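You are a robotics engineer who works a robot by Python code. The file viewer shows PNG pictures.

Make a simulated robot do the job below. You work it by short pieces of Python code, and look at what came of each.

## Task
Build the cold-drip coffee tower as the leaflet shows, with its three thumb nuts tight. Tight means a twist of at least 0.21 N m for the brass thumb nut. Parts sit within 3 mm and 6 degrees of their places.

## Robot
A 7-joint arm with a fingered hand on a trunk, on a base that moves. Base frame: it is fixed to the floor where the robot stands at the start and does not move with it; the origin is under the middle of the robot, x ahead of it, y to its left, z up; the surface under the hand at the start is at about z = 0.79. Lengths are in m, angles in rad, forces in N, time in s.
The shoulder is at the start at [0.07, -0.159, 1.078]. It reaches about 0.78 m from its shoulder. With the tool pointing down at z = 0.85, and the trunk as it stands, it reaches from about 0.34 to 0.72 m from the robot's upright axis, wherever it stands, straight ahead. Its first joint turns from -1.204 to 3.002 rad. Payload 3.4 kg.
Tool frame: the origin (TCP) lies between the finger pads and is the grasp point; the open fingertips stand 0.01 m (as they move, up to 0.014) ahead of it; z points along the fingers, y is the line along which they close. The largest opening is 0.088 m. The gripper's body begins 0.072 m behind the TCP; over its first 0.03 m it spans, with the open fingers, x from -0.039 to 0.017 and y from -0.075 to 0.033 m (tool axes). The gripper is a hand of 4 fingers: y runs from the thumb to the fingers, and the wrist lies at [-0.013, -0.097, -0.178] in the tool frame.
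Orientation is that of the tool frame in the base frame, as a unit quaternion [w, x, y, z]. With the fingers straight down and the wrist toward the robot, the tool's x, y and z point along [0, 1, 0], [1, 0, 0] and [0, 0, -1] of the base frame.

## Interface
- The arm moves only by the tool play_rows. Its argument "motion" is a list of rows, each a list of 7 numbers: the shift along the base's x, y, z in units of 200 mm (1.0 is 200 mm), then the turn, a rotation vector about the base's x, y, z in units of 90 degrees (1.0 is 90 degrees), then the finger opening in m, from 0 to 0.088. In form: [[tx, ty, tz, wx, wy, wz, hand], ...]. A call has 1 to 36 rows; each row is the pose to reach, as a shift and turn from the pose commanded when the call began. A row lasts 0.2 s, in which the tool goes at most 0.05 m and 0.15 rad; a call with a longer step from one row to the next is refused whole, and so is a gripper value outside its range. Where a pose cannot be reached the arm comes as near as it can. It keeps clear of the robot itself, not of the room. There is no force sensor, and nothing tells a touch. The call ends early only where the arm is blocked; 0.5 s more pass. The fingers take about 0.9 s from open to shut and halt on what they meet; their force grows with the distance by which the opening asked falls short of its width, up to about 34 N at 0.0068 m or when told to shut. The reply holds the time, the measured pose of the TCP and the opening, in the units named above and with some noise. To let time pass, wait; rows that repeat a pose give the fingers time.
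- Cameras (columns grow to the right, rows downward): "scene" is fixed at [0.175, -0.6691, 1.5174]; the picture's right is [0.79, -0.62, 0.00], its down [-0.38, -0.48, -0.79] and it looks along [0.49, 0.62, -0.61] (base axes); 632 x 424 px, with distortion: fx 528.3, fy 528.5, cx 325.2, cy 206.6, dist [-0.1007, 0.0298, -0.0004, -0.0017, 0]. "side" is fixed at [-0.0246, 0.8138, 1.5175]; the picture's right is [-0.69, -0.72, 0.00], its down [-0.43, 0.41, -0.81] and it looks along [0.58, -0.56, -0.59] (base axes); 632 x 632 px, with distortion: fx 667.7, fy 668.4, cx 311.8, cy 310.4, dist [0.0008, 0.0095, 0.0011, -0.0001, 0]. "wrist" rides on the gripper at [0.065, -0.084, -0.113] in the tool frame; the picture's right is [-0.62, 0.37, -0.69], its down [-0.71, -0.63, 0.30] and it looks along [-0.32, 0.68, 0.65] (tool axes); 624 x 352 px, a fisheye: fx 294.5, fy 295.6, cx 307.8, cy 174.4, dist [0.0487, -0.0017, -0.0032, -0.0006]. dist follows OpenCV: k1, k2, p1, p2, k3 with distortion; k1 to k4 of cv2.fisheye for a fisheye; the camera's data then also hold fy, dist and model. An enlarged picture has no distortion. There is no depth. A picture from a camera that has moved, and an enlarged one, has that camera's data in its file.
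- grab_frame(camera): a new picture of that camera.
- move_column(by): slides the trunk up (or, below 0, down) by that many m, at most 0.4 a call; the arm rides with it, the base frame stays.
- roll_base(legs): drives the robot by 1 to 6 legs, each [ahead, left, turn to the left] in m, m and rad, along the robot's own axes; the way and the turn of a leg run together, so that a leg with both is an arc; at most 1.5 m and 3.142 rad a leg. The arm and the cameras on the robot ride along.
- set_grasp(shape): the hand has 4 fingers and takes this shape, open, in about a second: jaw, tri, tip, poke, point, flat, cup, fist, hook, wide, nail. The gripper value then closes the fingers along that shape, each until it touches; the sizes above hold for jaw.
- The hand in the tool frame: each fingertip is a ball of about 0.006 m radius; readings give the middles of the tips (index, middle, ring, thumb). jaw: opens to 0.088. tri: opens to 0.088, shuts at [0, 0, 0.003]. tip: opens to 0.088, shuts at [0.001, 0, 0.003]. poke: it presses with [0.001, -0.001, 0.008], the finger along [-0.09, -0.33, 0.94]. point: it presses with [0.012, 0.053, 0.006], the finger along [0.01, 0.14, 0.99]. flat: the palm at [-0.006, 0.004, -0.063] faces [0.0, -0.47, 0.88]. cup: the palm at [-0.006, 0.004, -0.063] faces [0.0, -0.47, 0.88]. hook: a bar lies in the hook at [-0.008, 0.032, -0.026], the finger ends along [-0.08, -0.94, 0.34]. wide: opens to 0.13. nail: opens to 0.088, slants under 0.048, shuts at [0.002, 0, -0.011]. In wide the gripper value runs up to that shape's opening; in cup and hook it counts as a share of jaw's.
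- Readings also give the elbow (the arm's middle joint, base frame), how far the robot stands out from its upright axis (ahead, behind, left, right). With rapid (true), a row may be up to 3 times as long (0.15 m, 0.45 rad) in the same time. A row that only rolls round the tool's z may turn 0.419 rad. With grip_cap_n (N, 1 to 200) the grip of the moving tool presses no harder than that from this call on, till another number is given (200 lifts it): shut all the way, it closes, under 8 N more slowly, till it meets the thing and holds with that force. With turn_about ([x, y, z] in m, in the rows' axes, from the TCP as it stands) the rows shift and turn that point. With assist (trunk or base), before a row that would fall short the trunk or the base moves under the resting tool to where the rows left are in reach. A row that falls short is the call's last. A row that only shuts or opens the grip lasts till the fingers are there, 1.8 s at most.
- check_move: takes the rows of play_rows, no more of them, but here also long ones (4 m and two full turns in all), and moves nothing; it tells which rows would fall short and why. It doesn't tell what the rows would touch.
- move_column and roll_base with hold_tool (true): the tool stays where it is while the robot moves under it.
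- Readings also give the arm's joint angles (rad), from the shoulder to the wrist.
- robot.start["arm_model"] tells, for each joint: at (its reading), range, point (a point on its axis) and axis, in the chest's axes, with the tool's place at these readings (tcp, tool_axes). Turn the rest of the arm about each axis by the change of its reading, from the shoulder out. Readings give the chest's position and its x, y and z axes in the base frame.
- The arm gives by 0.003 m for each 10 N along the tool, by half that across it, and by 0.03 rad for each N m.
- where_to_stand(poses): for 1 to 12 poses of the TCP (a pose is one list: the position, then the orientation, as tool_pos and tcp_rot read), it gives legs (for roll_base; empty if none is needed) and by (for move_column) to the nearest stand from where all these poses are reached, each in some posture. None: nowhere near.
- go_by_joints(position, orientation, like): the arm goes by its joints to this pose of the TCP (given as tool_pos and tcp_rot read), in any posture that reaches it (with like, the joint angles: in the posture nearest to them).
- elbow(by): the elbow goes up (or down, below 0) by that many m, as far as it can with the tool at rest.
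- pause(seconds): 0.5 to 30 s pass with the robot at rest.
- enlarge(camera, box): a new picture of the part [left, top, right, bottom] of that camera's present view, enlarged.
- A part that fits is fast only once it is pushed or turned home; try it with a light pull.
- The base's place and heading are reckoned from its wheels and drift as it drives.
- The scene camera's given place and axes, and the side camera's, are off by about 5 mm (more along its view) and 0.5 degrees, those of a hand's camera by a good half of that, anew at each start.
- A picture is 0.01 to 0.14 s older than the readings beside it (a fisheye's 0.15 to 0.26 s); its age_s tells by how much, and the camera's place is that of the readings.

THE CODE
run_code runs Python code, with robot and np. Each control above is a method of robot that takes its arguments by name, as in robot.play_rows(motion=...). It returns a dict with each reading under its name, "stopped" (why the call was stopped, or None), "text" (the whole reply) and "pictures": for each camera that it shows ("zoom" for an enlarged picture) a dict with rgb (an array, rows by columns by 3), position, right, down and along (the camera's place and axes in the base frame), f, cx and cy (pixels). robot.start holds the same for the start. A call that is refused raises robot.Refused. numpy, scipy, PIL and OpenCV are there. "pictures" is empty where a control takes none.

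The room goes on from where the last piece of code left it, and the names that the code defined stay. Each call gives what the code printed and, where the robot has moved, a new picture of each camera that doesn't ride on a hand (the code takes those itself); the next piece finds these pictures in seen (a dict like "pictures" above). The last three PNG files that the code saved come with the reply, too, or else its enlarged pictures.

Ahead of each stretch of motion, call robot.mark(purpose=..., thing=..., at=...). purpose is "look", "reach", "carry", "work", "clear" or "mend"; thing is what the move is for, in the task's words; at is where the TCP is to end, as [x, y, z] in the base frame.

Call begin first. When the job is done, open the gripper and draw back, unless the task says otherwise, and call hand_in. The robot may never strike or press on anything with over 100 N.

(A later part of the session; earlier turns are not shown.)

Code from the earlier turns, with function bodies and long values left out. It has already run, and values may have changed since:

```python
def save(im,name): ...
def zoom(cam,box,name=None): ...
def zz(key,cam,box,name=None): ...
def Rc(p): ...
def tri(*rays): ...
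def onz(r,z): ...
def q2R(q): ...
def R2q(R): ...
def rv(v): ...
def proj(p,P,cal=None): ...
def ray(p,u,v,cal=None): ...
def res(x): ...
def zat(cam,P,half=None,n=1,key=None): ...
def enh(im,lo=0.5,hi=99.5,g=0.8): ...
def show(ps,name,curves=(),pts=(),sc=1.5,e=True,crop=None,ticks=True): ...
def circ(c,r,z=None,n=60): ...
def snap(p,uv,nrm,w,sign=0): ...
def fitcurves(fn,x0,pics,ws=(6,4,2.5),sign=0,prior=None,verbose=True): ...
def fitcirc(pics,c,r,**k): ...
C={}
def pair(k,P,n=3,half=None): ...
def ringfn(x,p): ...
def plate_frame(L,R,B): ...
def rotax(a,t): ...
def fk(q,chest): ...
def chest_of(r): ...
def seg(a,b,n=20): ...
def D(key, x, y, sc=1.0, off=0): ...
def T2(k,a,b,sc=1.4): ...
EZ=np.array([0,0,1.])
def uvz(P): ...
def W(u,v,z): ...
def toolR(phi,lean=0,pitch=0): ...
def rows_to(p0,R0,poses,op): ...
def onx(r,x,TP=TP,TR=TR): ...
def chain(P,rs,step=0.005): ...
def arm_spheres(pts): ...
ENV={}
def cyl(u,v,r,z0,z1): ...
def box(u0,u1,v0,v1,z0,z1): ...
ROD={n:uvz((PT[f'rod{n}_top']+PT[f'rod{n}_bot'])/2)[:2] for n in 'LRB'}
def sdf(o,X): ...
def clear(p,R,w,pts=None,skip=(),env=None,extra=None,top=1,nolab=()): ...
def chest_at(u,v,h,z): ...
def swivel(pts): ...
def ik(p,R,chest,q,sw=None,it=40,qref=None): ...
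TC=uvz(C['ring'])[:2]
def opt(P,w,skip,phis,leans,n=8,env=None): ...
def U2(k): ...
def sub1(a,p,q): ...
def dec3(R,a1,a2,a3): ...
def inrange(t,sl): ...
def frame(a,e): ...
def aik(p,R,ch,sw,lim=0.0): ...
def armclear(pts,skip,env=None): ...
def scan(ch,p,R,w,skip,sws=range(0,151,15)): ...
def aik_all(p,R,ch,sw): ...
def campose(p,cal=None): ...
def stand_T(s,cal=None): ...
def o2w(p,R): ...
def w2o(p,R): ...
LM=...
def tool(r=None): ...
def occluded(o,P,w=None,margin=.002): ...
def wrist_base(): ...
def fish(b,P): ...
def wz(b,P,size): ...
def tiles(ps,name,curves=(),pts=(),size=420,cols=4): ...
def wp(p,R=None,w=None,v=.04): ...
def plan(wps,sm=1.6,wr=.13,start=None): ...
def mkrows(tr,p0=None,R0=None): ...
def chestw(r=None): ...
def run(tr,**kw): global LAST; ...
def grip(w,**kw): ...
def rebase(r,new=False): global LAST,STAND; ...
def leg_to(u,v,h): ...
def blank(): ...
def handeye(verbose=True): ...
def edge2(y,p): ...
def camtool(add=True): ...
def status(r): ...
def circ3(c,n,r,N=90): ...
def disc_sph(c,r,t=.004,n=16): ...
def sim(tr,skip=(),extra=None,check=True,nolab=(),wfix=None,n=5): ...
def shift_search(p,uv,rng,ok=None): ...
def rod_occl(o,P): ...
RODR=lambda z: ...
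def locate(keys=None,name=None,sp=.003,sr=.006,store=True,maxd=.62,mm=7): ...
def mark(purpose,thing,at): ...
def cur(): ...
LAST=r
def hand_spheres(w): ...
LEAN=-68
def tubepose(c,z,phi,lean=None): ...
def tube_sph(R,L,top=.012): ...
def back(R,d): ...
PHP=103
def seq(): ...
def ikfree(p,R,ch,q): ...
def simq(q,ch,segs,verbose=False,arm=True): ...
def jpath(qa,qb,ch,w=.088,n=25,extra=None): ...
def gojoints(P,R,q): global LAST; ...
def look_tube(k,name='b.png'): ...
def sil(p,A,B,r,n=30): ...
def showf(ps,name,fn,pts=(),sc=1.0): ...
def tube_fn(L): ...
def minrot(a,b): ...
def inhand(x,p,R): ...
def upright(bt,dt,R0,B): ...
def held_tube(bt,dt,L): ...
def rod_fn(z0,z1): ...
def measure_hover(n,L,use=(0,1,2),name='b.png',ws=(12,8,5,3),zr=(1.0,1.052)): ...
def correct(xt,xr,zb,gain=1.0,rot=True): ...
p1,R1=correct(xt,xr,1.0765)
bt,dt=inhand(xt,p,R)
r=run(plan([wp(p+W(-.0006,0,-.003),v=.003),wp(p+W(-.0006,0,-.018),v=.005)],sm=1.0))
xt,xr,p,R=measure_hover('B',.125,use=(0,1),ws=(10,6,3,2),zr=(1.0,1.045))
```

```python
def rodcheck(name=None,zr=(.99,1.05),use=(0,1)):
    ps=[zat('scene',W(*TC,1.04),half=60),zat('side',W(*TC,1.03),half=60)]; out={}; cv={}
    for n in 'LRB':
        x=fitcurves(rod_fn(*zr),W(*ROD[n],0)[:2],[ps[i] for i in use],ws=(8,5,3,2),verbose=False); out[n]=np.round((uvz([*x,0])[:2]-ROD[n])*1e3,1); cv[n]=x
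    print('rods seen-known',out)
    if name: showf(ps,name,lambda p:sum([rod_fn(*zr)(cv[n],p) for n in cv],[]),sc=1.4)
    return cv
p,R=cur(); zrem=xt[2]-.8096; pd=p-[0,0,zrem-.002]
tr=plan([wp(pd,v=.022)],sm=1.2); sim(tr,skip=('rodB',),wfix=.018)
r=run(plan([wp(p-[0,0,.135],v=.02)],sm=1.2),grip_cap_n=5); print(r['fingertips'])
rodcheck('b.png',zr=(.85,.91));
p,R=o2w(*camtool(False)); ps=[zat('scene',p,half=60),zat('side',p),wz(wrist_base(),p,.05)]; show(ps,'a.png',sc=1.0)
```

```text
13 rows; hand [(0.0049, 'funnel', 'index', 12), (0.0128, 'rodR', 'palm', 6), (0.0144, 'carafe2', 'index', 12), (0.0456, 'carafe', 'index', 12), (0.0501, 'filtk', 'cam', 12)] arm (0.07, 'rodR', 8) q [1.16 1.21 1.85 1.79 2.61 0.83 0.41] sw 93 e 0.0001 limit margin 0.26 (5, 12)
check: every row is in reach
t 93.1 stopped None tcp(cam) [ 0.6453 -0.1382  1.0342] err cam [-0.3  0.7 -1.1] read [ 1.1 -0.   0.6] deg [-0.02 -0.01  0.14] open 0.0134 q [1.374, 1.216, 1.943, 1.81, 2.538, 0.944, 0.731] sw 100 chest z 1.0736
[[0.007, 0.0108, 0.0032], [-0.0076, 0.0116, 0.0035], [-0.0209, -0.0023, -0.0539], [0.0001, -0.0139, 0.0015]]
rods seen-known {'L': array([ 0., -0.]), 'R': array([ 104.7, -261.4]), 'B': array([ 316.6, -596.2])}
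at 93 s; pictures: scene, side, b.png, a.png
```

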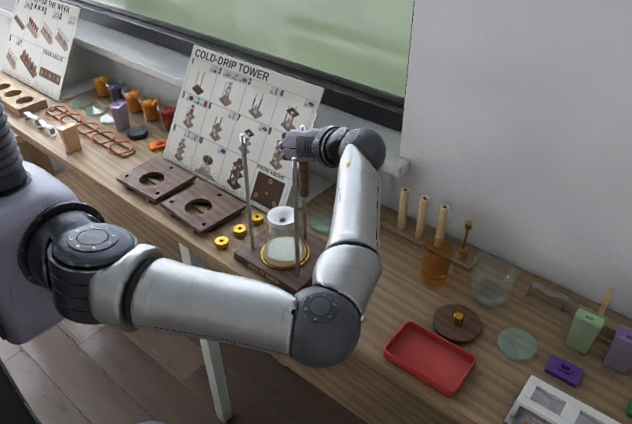

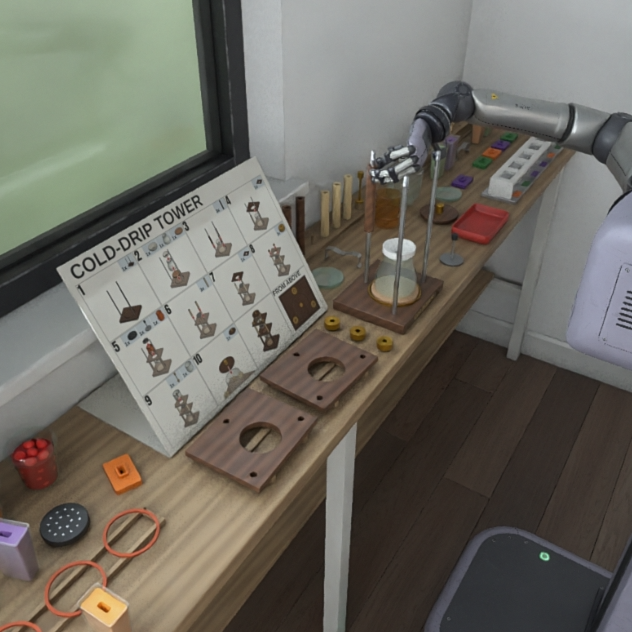

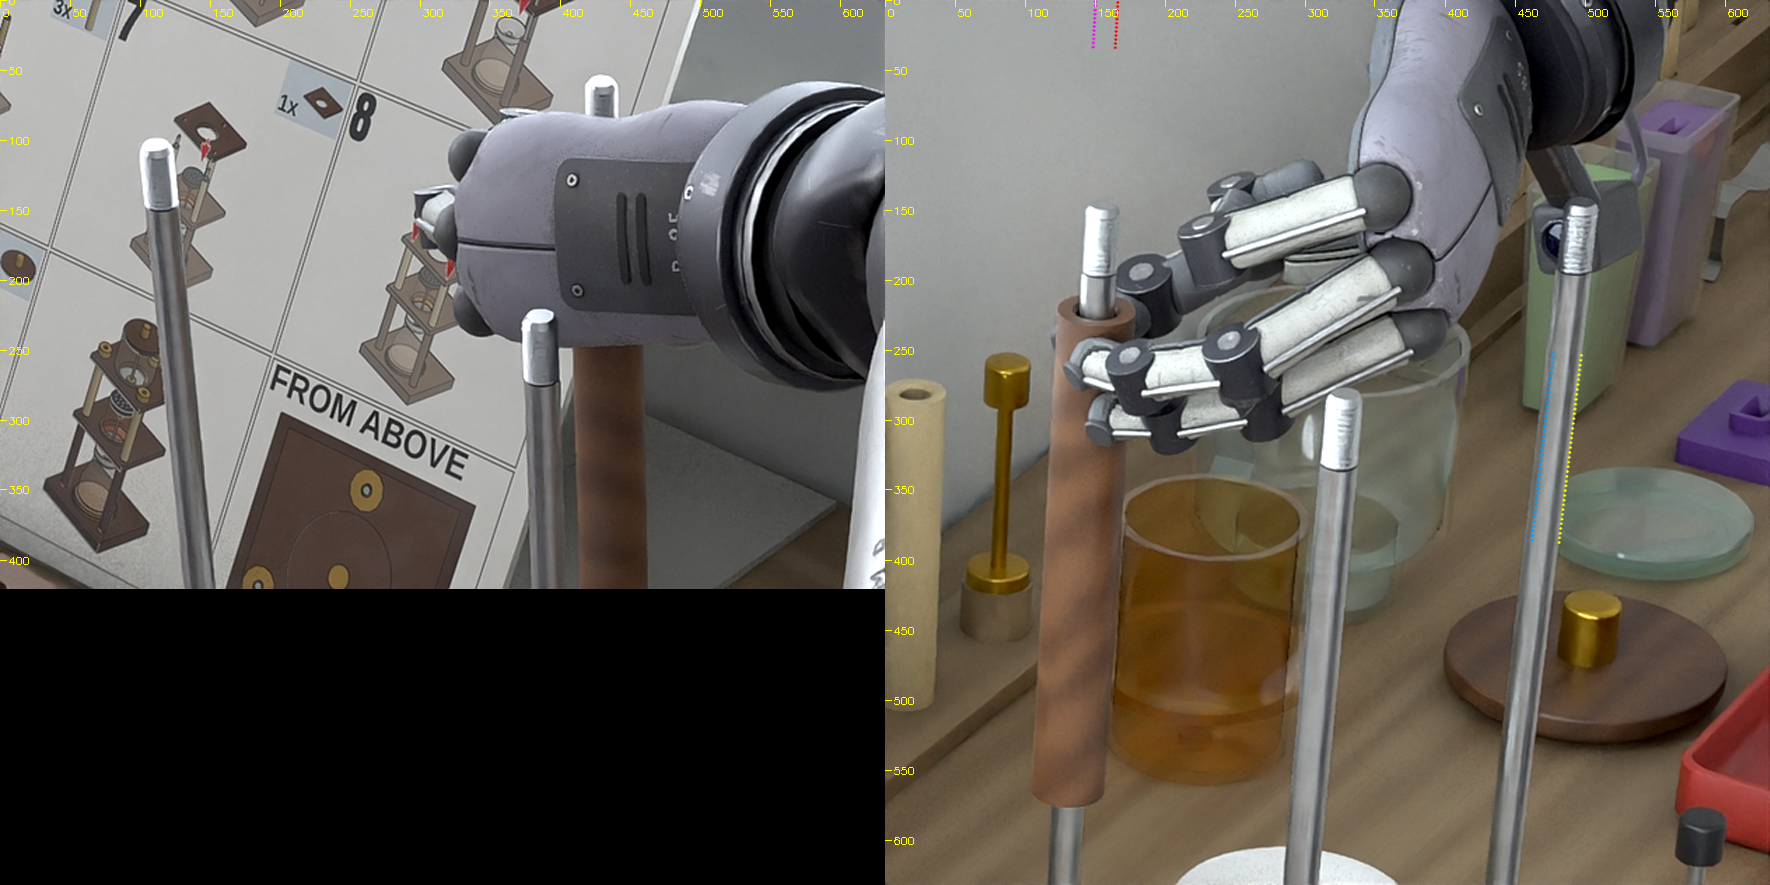

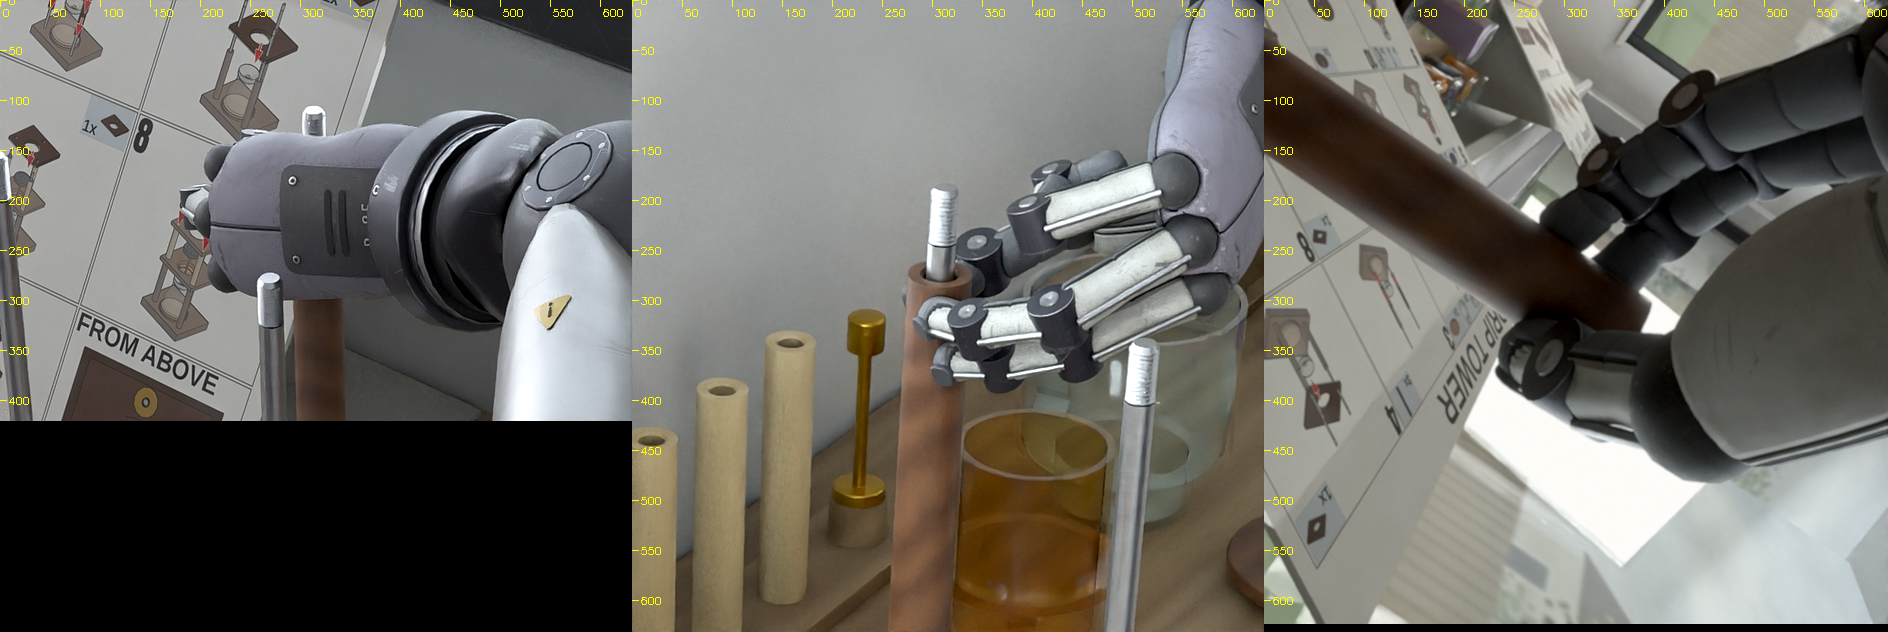

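```python
rodcheck(zr=(1.0,1.05))
pd2=pd+[0,0,.0015]
r=run(plan([wp(pd2+[0,0,.012],v=.02),wp(pd2,v=.008)],sm=1.2))
mark('clear','dark tube',pd2+back(cur()[1],.04))
r=grip(.03); print(r['fingertips'])
p,R=o2w(*camtool(False)); ps=[zat('scene',W(*ROD['B'],.88),half=60),zat('side',W(*ROD['B'],.87)),wz(wrist_base(),p,.06)]; show(ps,'a.png',[circ(W(*ROD['B'],.9346),.009,n=30),circ(W(*ROD['B'],.8096),.009,n=30)],sc=1.0)
cv=rodcheck(zr=(1.0,1.05))
```

```text
rods seen-known {'L': array([-0.4, -0.1]), 'R': array([-0. ,  0.2]), 'B': array([ 0. , -1.4])}
t 95.3 stopped None tcp(cam) [ 0.6474 -0.1384  0.9242] err cam [ 1.7  0.5 -0.4] read [0.1 0.8 1.3] deg [ 0.11 -0.07  0.15] open 0.0134 q [1.155, 1.213, 1.857, 1.789, 2.604, 0.834, 0.412] sw 93 chest z 1.0736
t 96.6 stopped None tcp(cam) [ 0.6477 -0.1386  0.9243] err cam [ 2.   0.3 -0.3] read [0.4 0.6 1.4] deg [ 0.09 -0.08  0.13] open 0.0296 q [1.155, 1.213, 1.857, 1.789, 2.602, 0.834, 0.412] sw 93 chest z 1.0736
[[0.0072, 0.0205, 0.003], [-0.0071, 0.0218, 0.003], [-0.021, -0.0064, -0.0465], [0.0, -0.0216, 0.0024]]
rods seen-known {'L': array([-0.4, -0.1]), 'R': array([0. , 0.2]), 'B': array([-0.5,  0.2])}
at 97 s; pictures: scene, side, a.png
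```

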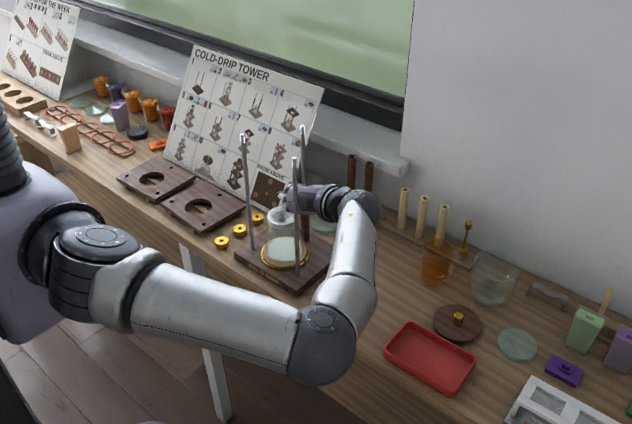

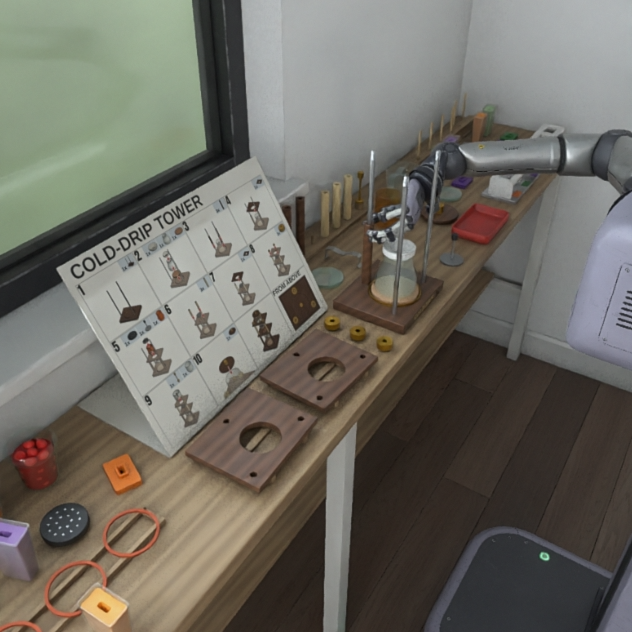

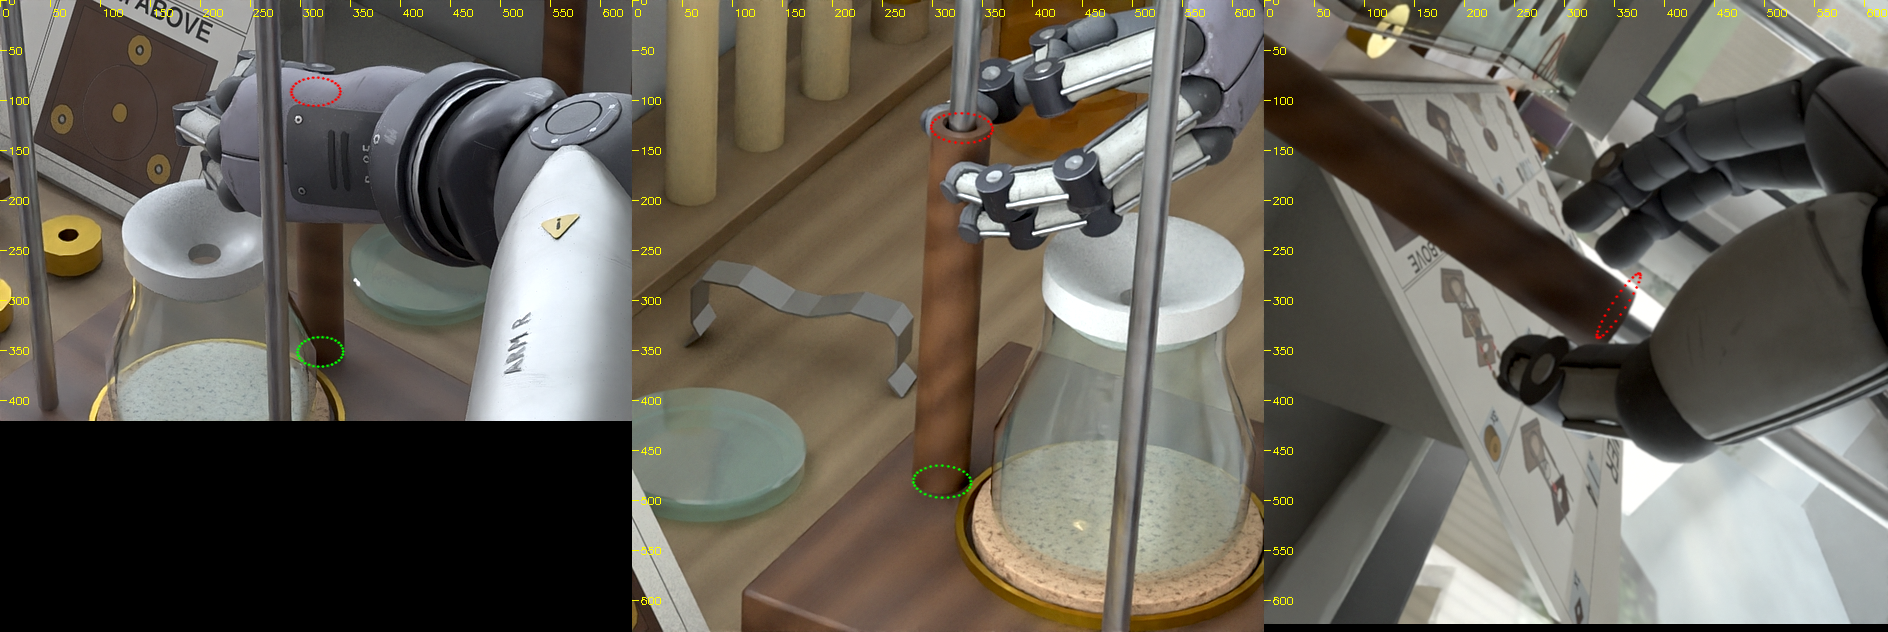

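```python
for n in 'LRB': ROD[n]=uvz([*cv[n],0])[:2]; ENV['rod'+n]=cyl(*ROD[n],.004,.8,1.073)
ENV['tB']=cyl(*ROD['B'],.009,.8,.9346)
p,R=cur(); pk,Rk=tubepose(C['d2o'],.912,PHP); pre=pk+back(Rk,.03)+[0,0,.008]
def Rz(a): return rv([0,0,np.radians(a)])
cands={}
for dphi,ang in((10,-110),(15,-110),(20,-110),(15,-100),(20,-100)):
    R1=Rz(dphi)@R; d=W(np.cos(np.radians(ang)),np.sin(np.radians(ang)),0)
    tr=plan([wp(p+[0,0,.022],R1,v=.012),wp(p+[0,0,.025]+d*.03,v=.012),wp(W(.69,-.235,.955),Rz(0)@R,v=.025),wp(pre+back(Rk,.02)+[0,0,.02],Rk,v=.035),wp(pre,v=.015)],sm=1.2)
    print(dphi,ang); sim(tr,check=False,n=4); cands[dphi,ang]=tr
blank()
```

```text
10 -110
15 rows; hand [(0.0047, 'tB', 'index', 0), (0.0063, 'rodR', 'palm', 3), (0.0085, 'rodB', 'middle', 2), (0.01, 'funnel', 'index', 0)] arm (0.074, 'rodR', 0) q [1.25 0.97 1.79 1.44 2.46 0.51 0.66] sw 95 e 0.0002 limit margin 0.2 (5, 6)
15 -110
15 rows; hand [(0.0047, 'tB', 'index', 0), (0.0095, 'rodB', 'middle', 2), (0.0099, 'funnel', 'index', 0), (0.0107, 'rodR', 'middle', 4)] arm (0.076, 'rodR', 0) q [1.25 0.97 1.79 1.44 2.46 0.51 0.66] sw 95 e 0.0002 limit margin 0.2 (5, 6)
20 -110
16 rows; hand [(0.0047, 'tB', 'index', 0), (0.0085, 'funnel', 'index', 0), (0.0097, 'rodB', 'index', 0), (0.0141, 'rodR', 'palm', 0)] arm (0.076, 'rodR', 0) q [1.25 0.97 1.79 1.44 2.46 0.51 0.66] sw 95 e 0.0002 limit margin 0.2 (5, 7)
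15 -100
15 rows; hand [(0.0047, 'tB', 'index', 0), (0.007, 'rodB', 'middle', 3), (0.0099, 'funnel', 'index', 0), (0.0135, 'rodR', 'palm', 3)] arm (0.076, 'rodR', 0) q [1.25 0.97 1.79 1.44 2.46 0.51 0.66] sw 95 e 0.0002 limit margin 0.2 (5, 6)
20 -100
16 rows; hand [(0.0047, 'tB', 'index', 0), (0.0085, 'funnel', 'index', 0), (0.0088, 'rodB', 'middle', 3), (0.0141, 'rodR', 'palm', 0)] arm (0.076, 'rodR', 0) q [1.25 0.97 1.79 1.44 2.46 0.51 0.66] sw 95 e 0.0002 limit margin 0.2 (5, 8)
at 97 s; pictures: none, as the robot has not moved
```

```python
mark('reach','dark tube',pk)
tr=cands[20,-110]; tr=[(p_,R_,.033 if i>5 else .03) for i,(p_,R_,w_) in enumerate(tr)]
def tube_in_tool(k,z2,zs=(.905,.86)):
    p,R=o2w(*camtool(False)); P=C[k+'o'][:3]
    x=fitcurves(lambda x,p:sil(p,np.array([x[0],x[1],zs[0]]),np.array([x[0],x[1],zs[1]]),.009),P[:2],[z2],ws=(10,6,3),prior=lambda y:(y-P[:2])/.003,verbose=False)
    print('seen minus known',uvz([*(x-P[:2]),0]),'tube in tool',(np.array([*x,p[2]])-p)@R,'tcp z',round(p[2],4)); return x,p
if sim(tr):
    r=run(tr); b,z0,z1,z2=look_tube('d2'); x,pa=tube_in_tool('d2',z2)
```

```text
16 rows; hand [(0.0047, 'tB', 'index', 0), (0.0085, 'funnel', 'index', 0), (0.0097, 'rodB', 'index', 0), (0.0141, 'rodR', 'palm', 0), (0.0182, 'carafe2', 'index', 0)] arm (0.076, 'rodR', 0) q [1.25 0.97 1.79 1.44 2.46 0.51 0.66] sw 95 e 0.0002 limit margin 0.2 (5, 7)
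check: every row is in reach
t 100.1 stopped None tcp(cam) [ 0.7885 -0.1773  0.92  ] err cam [ 0.9 -0.3 -0. ] read [ 2.  -1.2  0.1] deg [-0.01 -0.17  0.1 ] open 0.0325 q [1.22, 0.97, 1.826, 1.435, 2.44, 0.517, 0.661] sw 96 chest z 1.0774
seen minus known [0.0043 0.0017 0.    ] tube in tool [-0.0137  0.0001  0.0342] tcp z 0.92
at 100 s; pictures: scene, side, b.png
```

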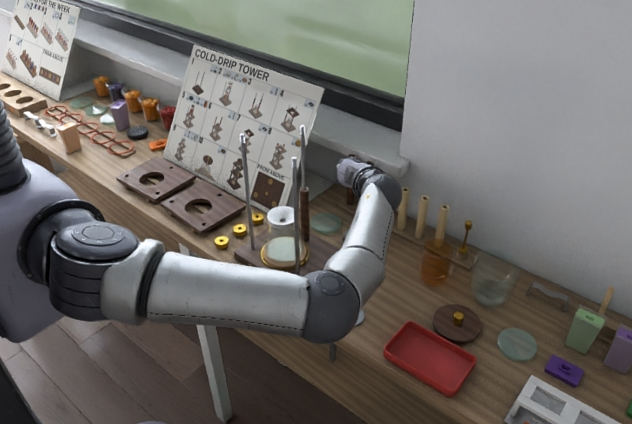

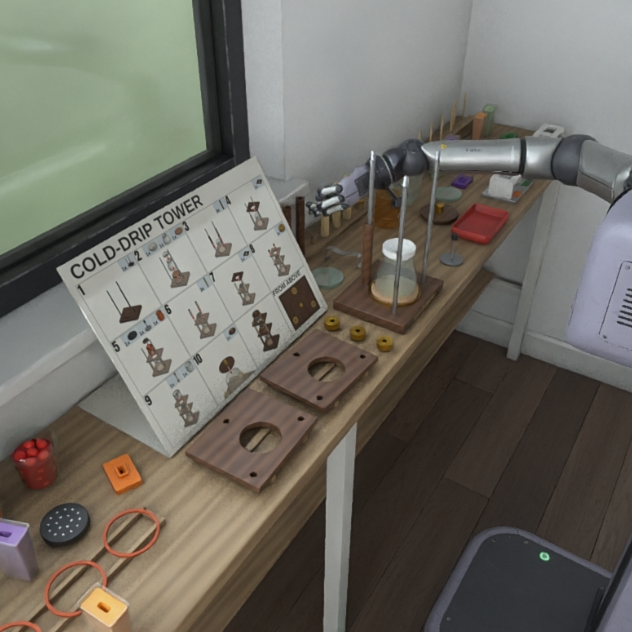

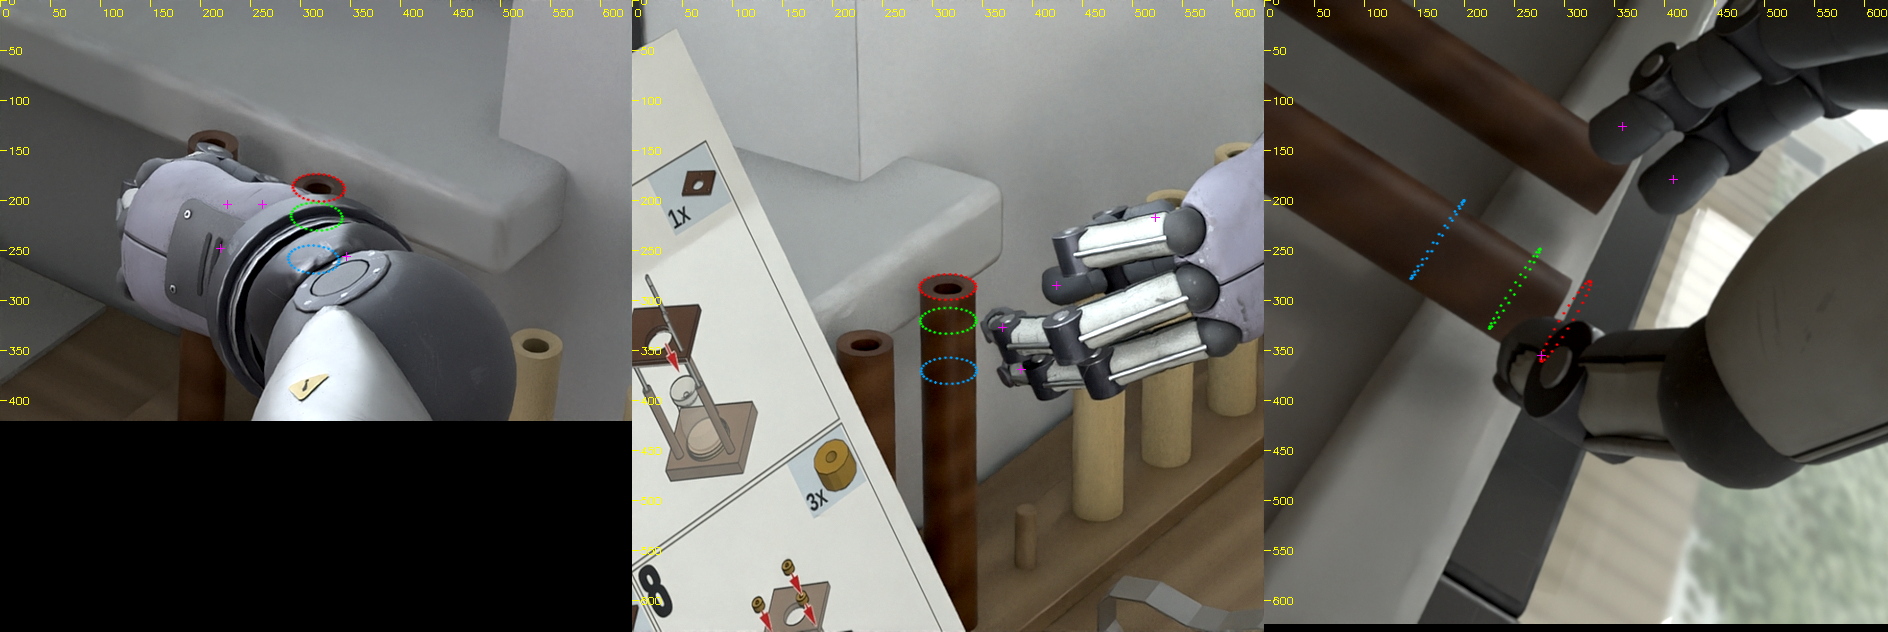

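```python
r=run(plan([wp(pk+W(.001,0,-.0005),v=.01)],sm=1.2)); b,z0,z1,z2=look_tube('d2'); x,pa=tube_in_tool('d2',z2)
```

```text
t 101.5 stopped None tcp(cam) [ 0.8182 -0.1706  0.9122] err cam [ 0.4 -0.2  0.7] read [0.1 0.1 0. ] deg [ 0.07 -0.23  0.02] open 0.0325 q [1.223, 0.848, 1.843, 1.258, 2.45, 0.567, 0.609] sw 98 chest z 1.0774
seen minus known [-0.0007 -0.0012  0.    ] tube in tool [-0.0003 -0.0015  0.0007] tcp z 0.9122
at 102 s; pictures: scene, side, b.png
```

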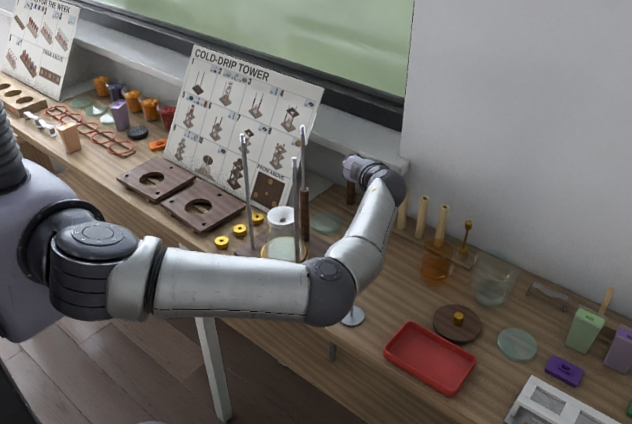

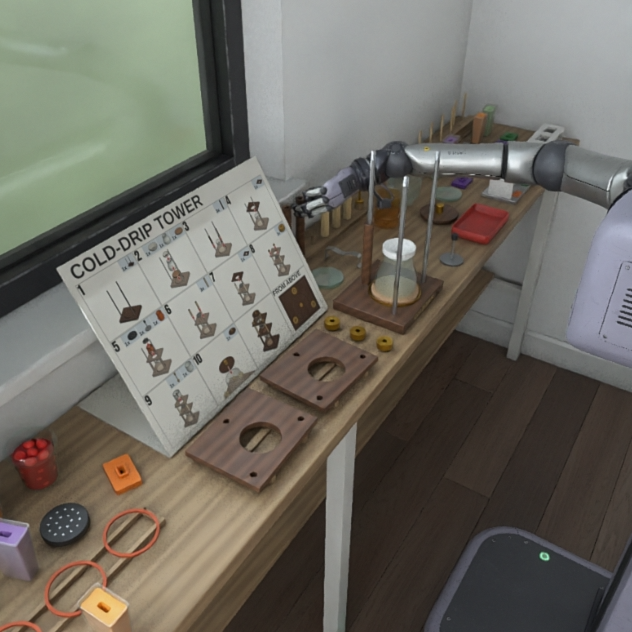

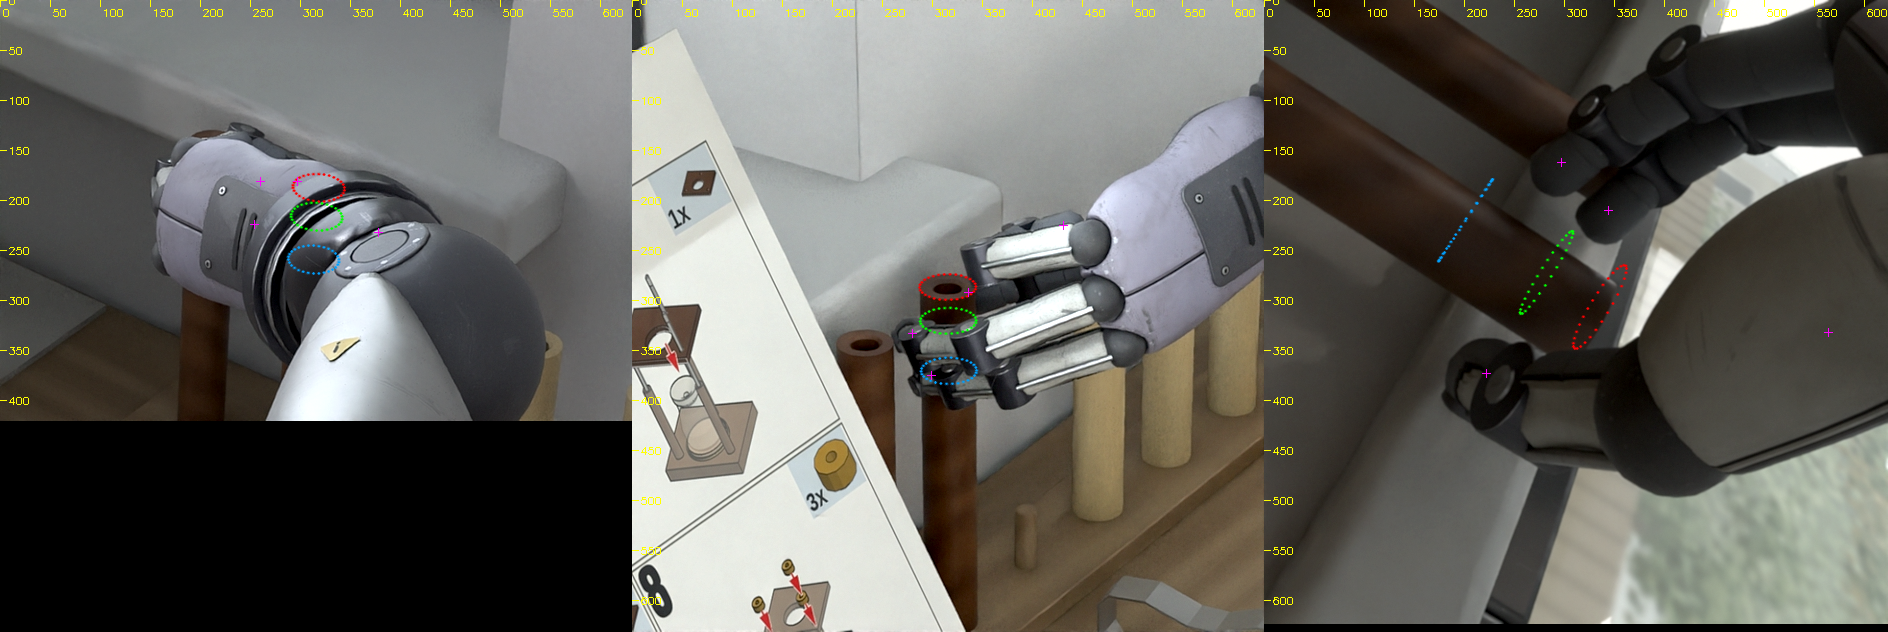

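```python
r=grip(0.0,grip_cap_n=8); print(r['fingertips'])
mark('carry','dark tube',[*W(*ROD['R'],0)[:2],.923])
p,R=cur(); r=run(plan([wp(p+[0,0,.01],v=.006),wp(p+[0,0,.055],v=.014)],sm=1.0)); print(r['fingertips'])
p,R=o2w(*camtool(False)); B0=np.array([*C['d2o'][:2],p[2]-.113])
b=wrist_base(); ps=[zat('scene',B0+[0,0,.06],half=60),zat('side',B0+[0,0,.06]),wz(b,B0+[0,0,.06],.075)]
fn=tube_fn(.125); x=fitcurves(fn,[*B0,0,0],ps[1:],ws=(12,8,5,3)); print('bottom in tool',(x[:3]-p)@R,'tilt',np.degrees(uvz([x[3],x[4],0])))
showf(ps,'b.png',lambda p:fn(x,p))
ENV.pop('d2'); LM.pop('d2o'); bt,dt=inhand(x,p,R)
def carry_tube(n,phi,p,R,bt,dt):
    ph,Rh=upright(bt,dt,toolR(phi,LEAN),W(*ROD[n],1.082))
    return plan([wp(p+back(R,.02)+[0,0,.08],v=.03),wp(p+back(R,.06)+[0,0,.22],toolR((PHP+phi)/2,LEAN),v=.04),wp(ph+[0,0,.03]+W(.04,-.0,0),Rh,v=.04),wp(ph+[0,0,.015],v=.02),wp(ph,v=.01)],sm=1.6,start=(p,R)),ph,Rh
p,R=cur(); ch=chestw(); qa=np.array(LAST['joint angles'])
pk1,Rk1=tubepose(C['d1o'],.912,PHP)
for phi in(95,105,115):
    tr,ph,Rh=carry_tube('R',phi,p,R,bt,dt); pd=ph-[0,0,.27]
    s3=plan([wp(pd+back(Rh,.022)+[0,0,.015],v=.012),wp(pd+back(Rh,.02)+W(0,-.05,.02),v=.02),wp(W(.68,-.25,.96),Rk1),wp(pk1+back(Rk1,.04)+[0,0,.02]),wp(pk1)],start=(pd,Rh))
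    t4,ph4,Rh4=carry_tube('L',115,pk1+[0,0,.055],Rk1,bt,dt)
    print(phi,simq(qa,ch,[('carry',tr,0),('down',plan([wp(pd,v=.025)],start=(ph,Rh)),0),('next',s3,0),('up',plan([wp(pk1+[0,0,.055])],start=(pk1,Rk1)),0),('carryL',t4,0),('downL',plan([wp(ph4-[0,0,.27],v=.025)],start=(ph4,Rh4)),0)],verbose=True))
```

```text
t 103.0 stopped None tcp(cam) [ 0.8181 -0.1704  0.9121] err cam [ 0.3 -0.   0.6] read [-0.   0.3 -0.1] deg [ 0.05 -0.23  0.  ] open 0.0136 q [1.223, 0.848, 1.841, 1.26, 2.45, 0.567, 0.609] sw 98 chest z 1.0774
[[0.0073, 0.0121, 0.0028], [-0.0076, 0.0126, 0.0025], [-0.0206, -0.0058, -0.049], [-0.0003, -0.0134, 0.0011]]
t 104.8 stopped None tcp(cam) [ 0.8169 -0.1721  0.9661] err cam [-0.9 -1.7 -0.4] read [ 0.1  0.4 -0.8] deg [-0.03 -0.23 -0.05] open 0.0132 q [1.363, 0.881, 1.789, 1.306, 2.398, 0.59, 0.763] sw 97 chest z 1.0774
[[0.0069, 0.0106, 0.003], [-0.0076, 0.0126, 0.0025], [-0.021, -0.0039, -0.055], [-0.0003, -0.0134, 0.0011]]
fit [ 0.8438  0.0103  0.8527 -0.0506  0.0062] med 0.24 n 232
bottom in tool [ 0.1024 -0.0042  0.0494] tilt [-2.7504  0.9817  0.    ]
    carry [2.21 1.54 1.71 2.22 2.05 0.9  1.93] sw 111 margin 0.29 j 4 arm 0.23 elbow [ 0.2331 -0.47    1.1039]
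    down [1.79 1.82 1.06 2.47 1.8  0.21 1.33] sw 88 margin 0.0 j 4 arm 0.138 elbow [ 0.1645 -0.4682  1.0549]
    next [1.66 0.75 1.12 1.31 3.37 0.38 0.05] sw 70 margin -0.51 j 5 arm 0.06 elbow [ 0.4277 -0.3644  1.0862]
    up [1.84 0.76 1.02 1.35 3.35 0.39 0.19] sw 67 margin -0.5 j 5 arm 0.059 elbow [ 0.4221 -0.3658  1.1235]
    carryL [3.18 0.98 0.49 2.16 3.15 0.52 0.99] sw 66 margin -0.48 j 5 arm 0.186 elbow [ 0.2244 -0.416   1.2467]
    downL [2.09 1.33 0.72 2.4  2.88 0.08 0.34] sw 77 margin -0.28 j 5 arm 0.062 elbow [ 0.2894 -0.4588  1.1019]
95 (-0.51, ('next', 5), 0.059, 0.0003, 0.3)
    carry [2.07 1.53 1.8  2.12 2.3  0.94 1.62] sw 112 margin 0.39 j 4 arm 0.23 elbow [ 0.236  -0.4698  1.1025]
    down [1.78 1.79 1.1  2.35 2.45 0.4  0.67] sw 87 margin 0.12 j 4 arm 0.138 elbow [ 0.1729 -0.4697  1.0581]
    next [1.56 0.78 1.29 1.31 3.08 0.38 0.25] sw 77 margin -0.22 j 5 arm 0.061 elbow [ 0.4237 -0.3692  1.0683]
    up [1.74 0.79 1.19 1.35 3.06 0.39 0.4 ] sw 74 margin -0.21 j 5 arm 0.061 elbow [ 0.4199 -0.3721  1.1048]
    carryL [3.   1.11 0.72 2.16 2.8  0.55 1.3 ] sw 76 margin -0.19 j 5 arm 0.186 elbow [ 0.2471 -0.4338  1.2149]
    downL [2.   1.35 0.82 2.4  2.58 0.1  0.64] sw 79 margin -0.03 j 1 arm 0.062 elbow [ 0.287  -0.4601  1.0945]
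105 (-0.22, ('next', 5), 0.061, 0.0002, 0.19)
    carry [1.95 1.5  1.88 2.   2.5  1.04 1.37] sw 111 margin 0.36 j 5 arm 0.23 elbow [ 0.2465 -0.4684  1.104 ]
    down [1.6  1.72 1.29 2.23 2.7  0.6  0.4 ] sw 84 margin 0.16 j 5 arm 0.138 elbow [ 0.1921 -0.4719  1.0699]
    next [1.46 0.8  1.45 1.31 2.83 0.39 0.43] sw 84 margin 0.03 j 5 arm 0.061 elbow [ 0.4203 -0.3716  1.0519]
    up [1.64 0.81 1.35 1.35 2.8  0.4  0.58] sw 81 margin 0.04 j 5 arm 0.062 elbow [ 0.4182 -0.3758  1.0871]
    carryL [2.72 1.2  1.05 2.16 2.53 0.61 1.52] sw 86 margin 0.07 j 5 arm 0.186 elbow [ 0.2694 -0.4437  1.1852]
    downL [1.9  1.37 0.93 2.4  2.37 0.11 0.84] sw 81 margin 0.07 j 4 arm 0.062 elbow [ 0.2849 -0.461   1.0876]
115 (0.03, ('next', 5), 0.061, 0.0003, 0.16)
at 105 s; pictures: scene, side, b.png
```

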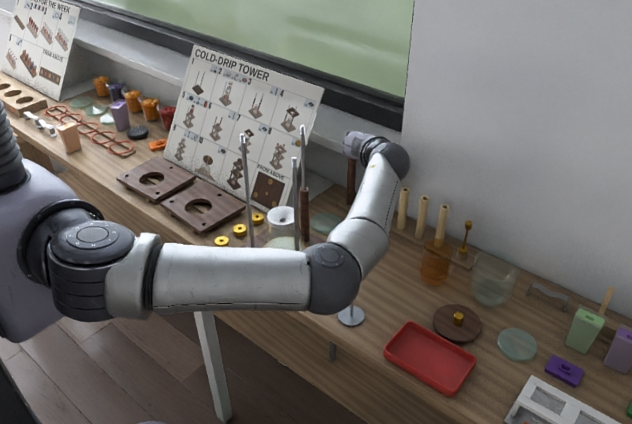

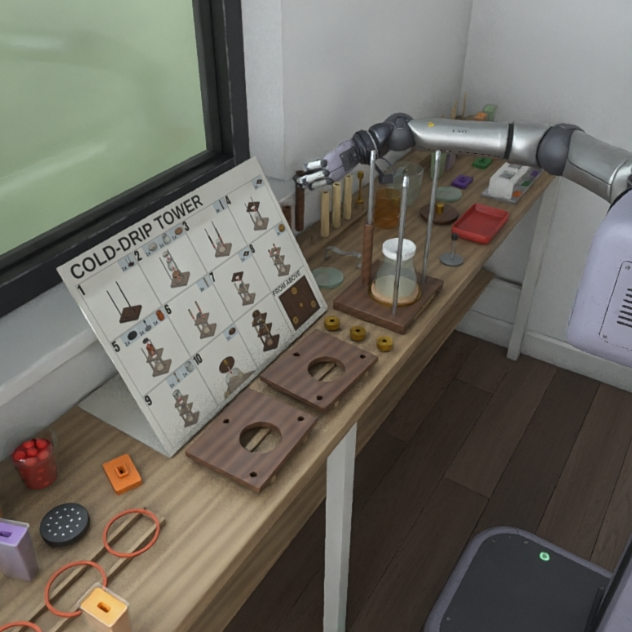

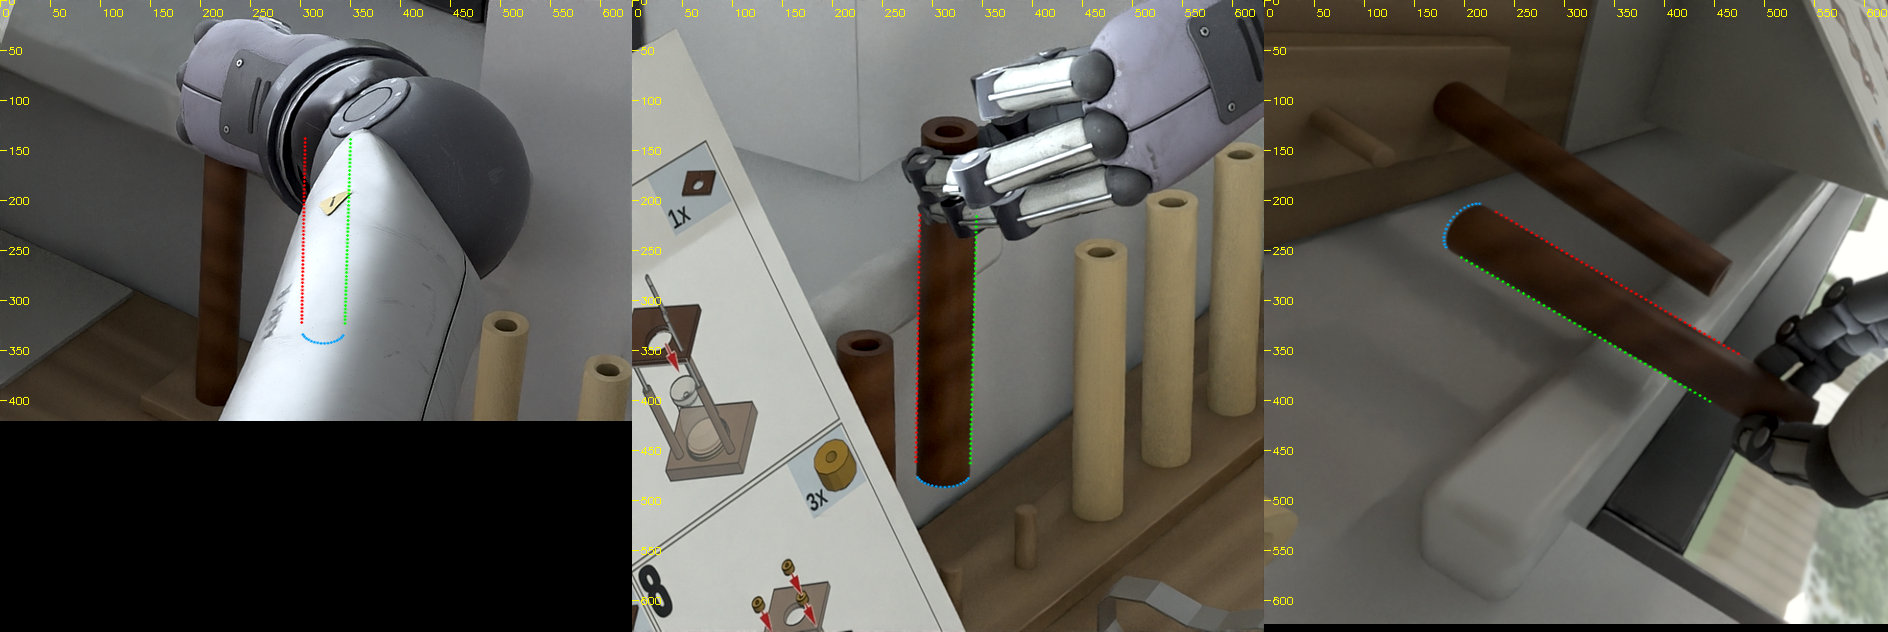

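```python
def evalseq(first,phi1,phi2,dsw=0,verbose=False):
    second='L' if first=='R' else 'R'
    q=qa
    if dsw: 
        sw=swivel(fk(qa,ch)[2])+dsw; q=min([x[0] for x in aik(p,R,ch,sw)],key=lambda x:abs(x-qa).sum())
    tr,ph,Rh=carry_tube(first,phi1,p,R,bt,dt); pd=ph-[0,0,.27]
    if first=='R': w_=[wp(pd+back(Rh,.022)+[0,0,.015],v=.012),wp(pd+back(Rh,.02)+W(0,-.05,.02),v=.02),wp(W(.68,-.25,.96),Rk1)]
    else: w_=[wp(pd+[0,0,.18]),wp(W(.70,-.24,1.10),Rk1)]
    s3=plan(w_+[wp(pk1+back(Rk1,.04)+[0,0,.02]),wp(pk1)],start=(pd,Rh))
    t4,ph4,Rh4=carry_tube(second,phi2,pk1+[0,0,.055],Rk1,bt,dt)
    return simq(q,ch,[('carry',tr,0),('down',plan([wp(pd,v=.025)],start=(ph,Rh)),0),('next',s3,0),('up',plan([wp(pk1+[0,0,.055])],start=(pk1,Rk1)),0),('carry2',t4,0),('down2',plan([wp(ph4-[0,0,.27],v=.025)],start=(ph4,Rh4)),0)],verbose=verbose)
for first,a,b_ in(('R',115,118),('R',122,118),('R',130,118),('L',115,115),('L',120,115),('L',120,108)):
    for dsw in(0,10): print(first,a,b_,dsw,evalseq(first,a,b_,dsw))
blank()
```

```text
R 115 118 0 (0.03, ('next', 5), 0.056, 0.0003, 0.15)
R 115 118 10 (0.02, ('next', 5), 0.056, 0.0002, 0.15)
R 122 118 0 (0.07, ('next', 5), 0.056, 0.0003, 0.16)
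R 122 118 10 (-0.02, ('next', 5), 0.056, 0.0003, 0.16)
R 130 118 0 (0.04, ('next', 5), 0.056, 0.0002, 0.17)
R 130 118 10 (-0.01, ('next', 5), 0.056, 0.0003, 0.16)
L 115 115 0 (0.07, ('down', 4), 0.06, 0.0003, 0.15)
L 115 115 10 (0.07, ('down', 4), 0.058, 0.0003, 0.15)
L 120 115 0 (0.13, ('down', 4), 0.052, 0.0003, 0.16)
L 120 115 10 (0.1, ('down2', 5), 0.052, 0.0003, 0.15)
L 120 108 0 (0.13, ('down', 4), 0.052, 0.0003, 0.16)
L 120 108 10 (0.13, ('down', 4), 0.052, 0.0003, 0.15)
at 105 s; pictures: none, as the robot has not moved
```

```python
mark('carry','dark tube',[*W(*ROD['L'],0)[:2],.923])
tr,ph,Rh=carry_tube('L',117,p,R,bt,dt)
sim(tr+plan([wp(ph-[0,0,.27],v=.025)],start=(ph,Rh)),wfix=.018,skip=('rodL',))
if sim(tr,extra=held_tube(bt,dt,.125),wfix=.018):
    r=run(tr); print(r['fingertips']); xt,xr,p,R=measure_hover('L',.125,use=(0,1),ws=(20,14,8,4,2))
```

```text
30 rows; hand [(0.021, 'funnel', 'thumb', 29), (0.0299, 'carafe2', 'thumb', 29), (0.0319, 'rodR', 'flange', 25), (0.0398, 'sill', 'index', 0), (0.0443, 'd1', 'index', 0)] arm (0.058, 'rodR', 25) q [1.42 1.4  1.44 2.38 2.18 0.22 0.98] sw 86 e 0.0001 limit margin 0.09 (4, 25)
check: every row is in reach
17 rows; hand [(0.0081, 'sill', 'held', 0), (0.009, 'rodL', 'held', 16), (0.0298, 'd1', 'held', 0), (0.0321, 'rodB', 'held', 9), (0.0446, 'wall2', 'held', 0)] arm (0.094, 'rodR', 0) q [2.04 1.24 1.79 2.14 2.27 0.78 1.7 ] sw 101 e 0.0 limit margin 0.37 (4, 16)
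check: every row is in reach
t 109.3 stopped None tcp(cam) [ 0.5518 -0.0776  1.1951] err cam [-1.2  0.  -0.6] read [-1.   0.8  0.9] deg [-0.17 -0.09 -0.09] open 0.013 q [2.058, 1.232, 1.785, 2.14, 2.267, 0.782, 1.71] sw 100 chest z 1.074
[[0.0086, 0.0125, 0.0025], [-0.0081, 0.0123, 0.0022], [-0.021, -0.0039, -0.055], [0.0006, -0.0129, 0.0018]]
tube bottom - rod top mm [ 0.63  7.65 10.26] tilt deg [-2.53 -3.6 ] rod seen-known [-0.  0.]
at 109 s; pictures: scene, side, b.png
```

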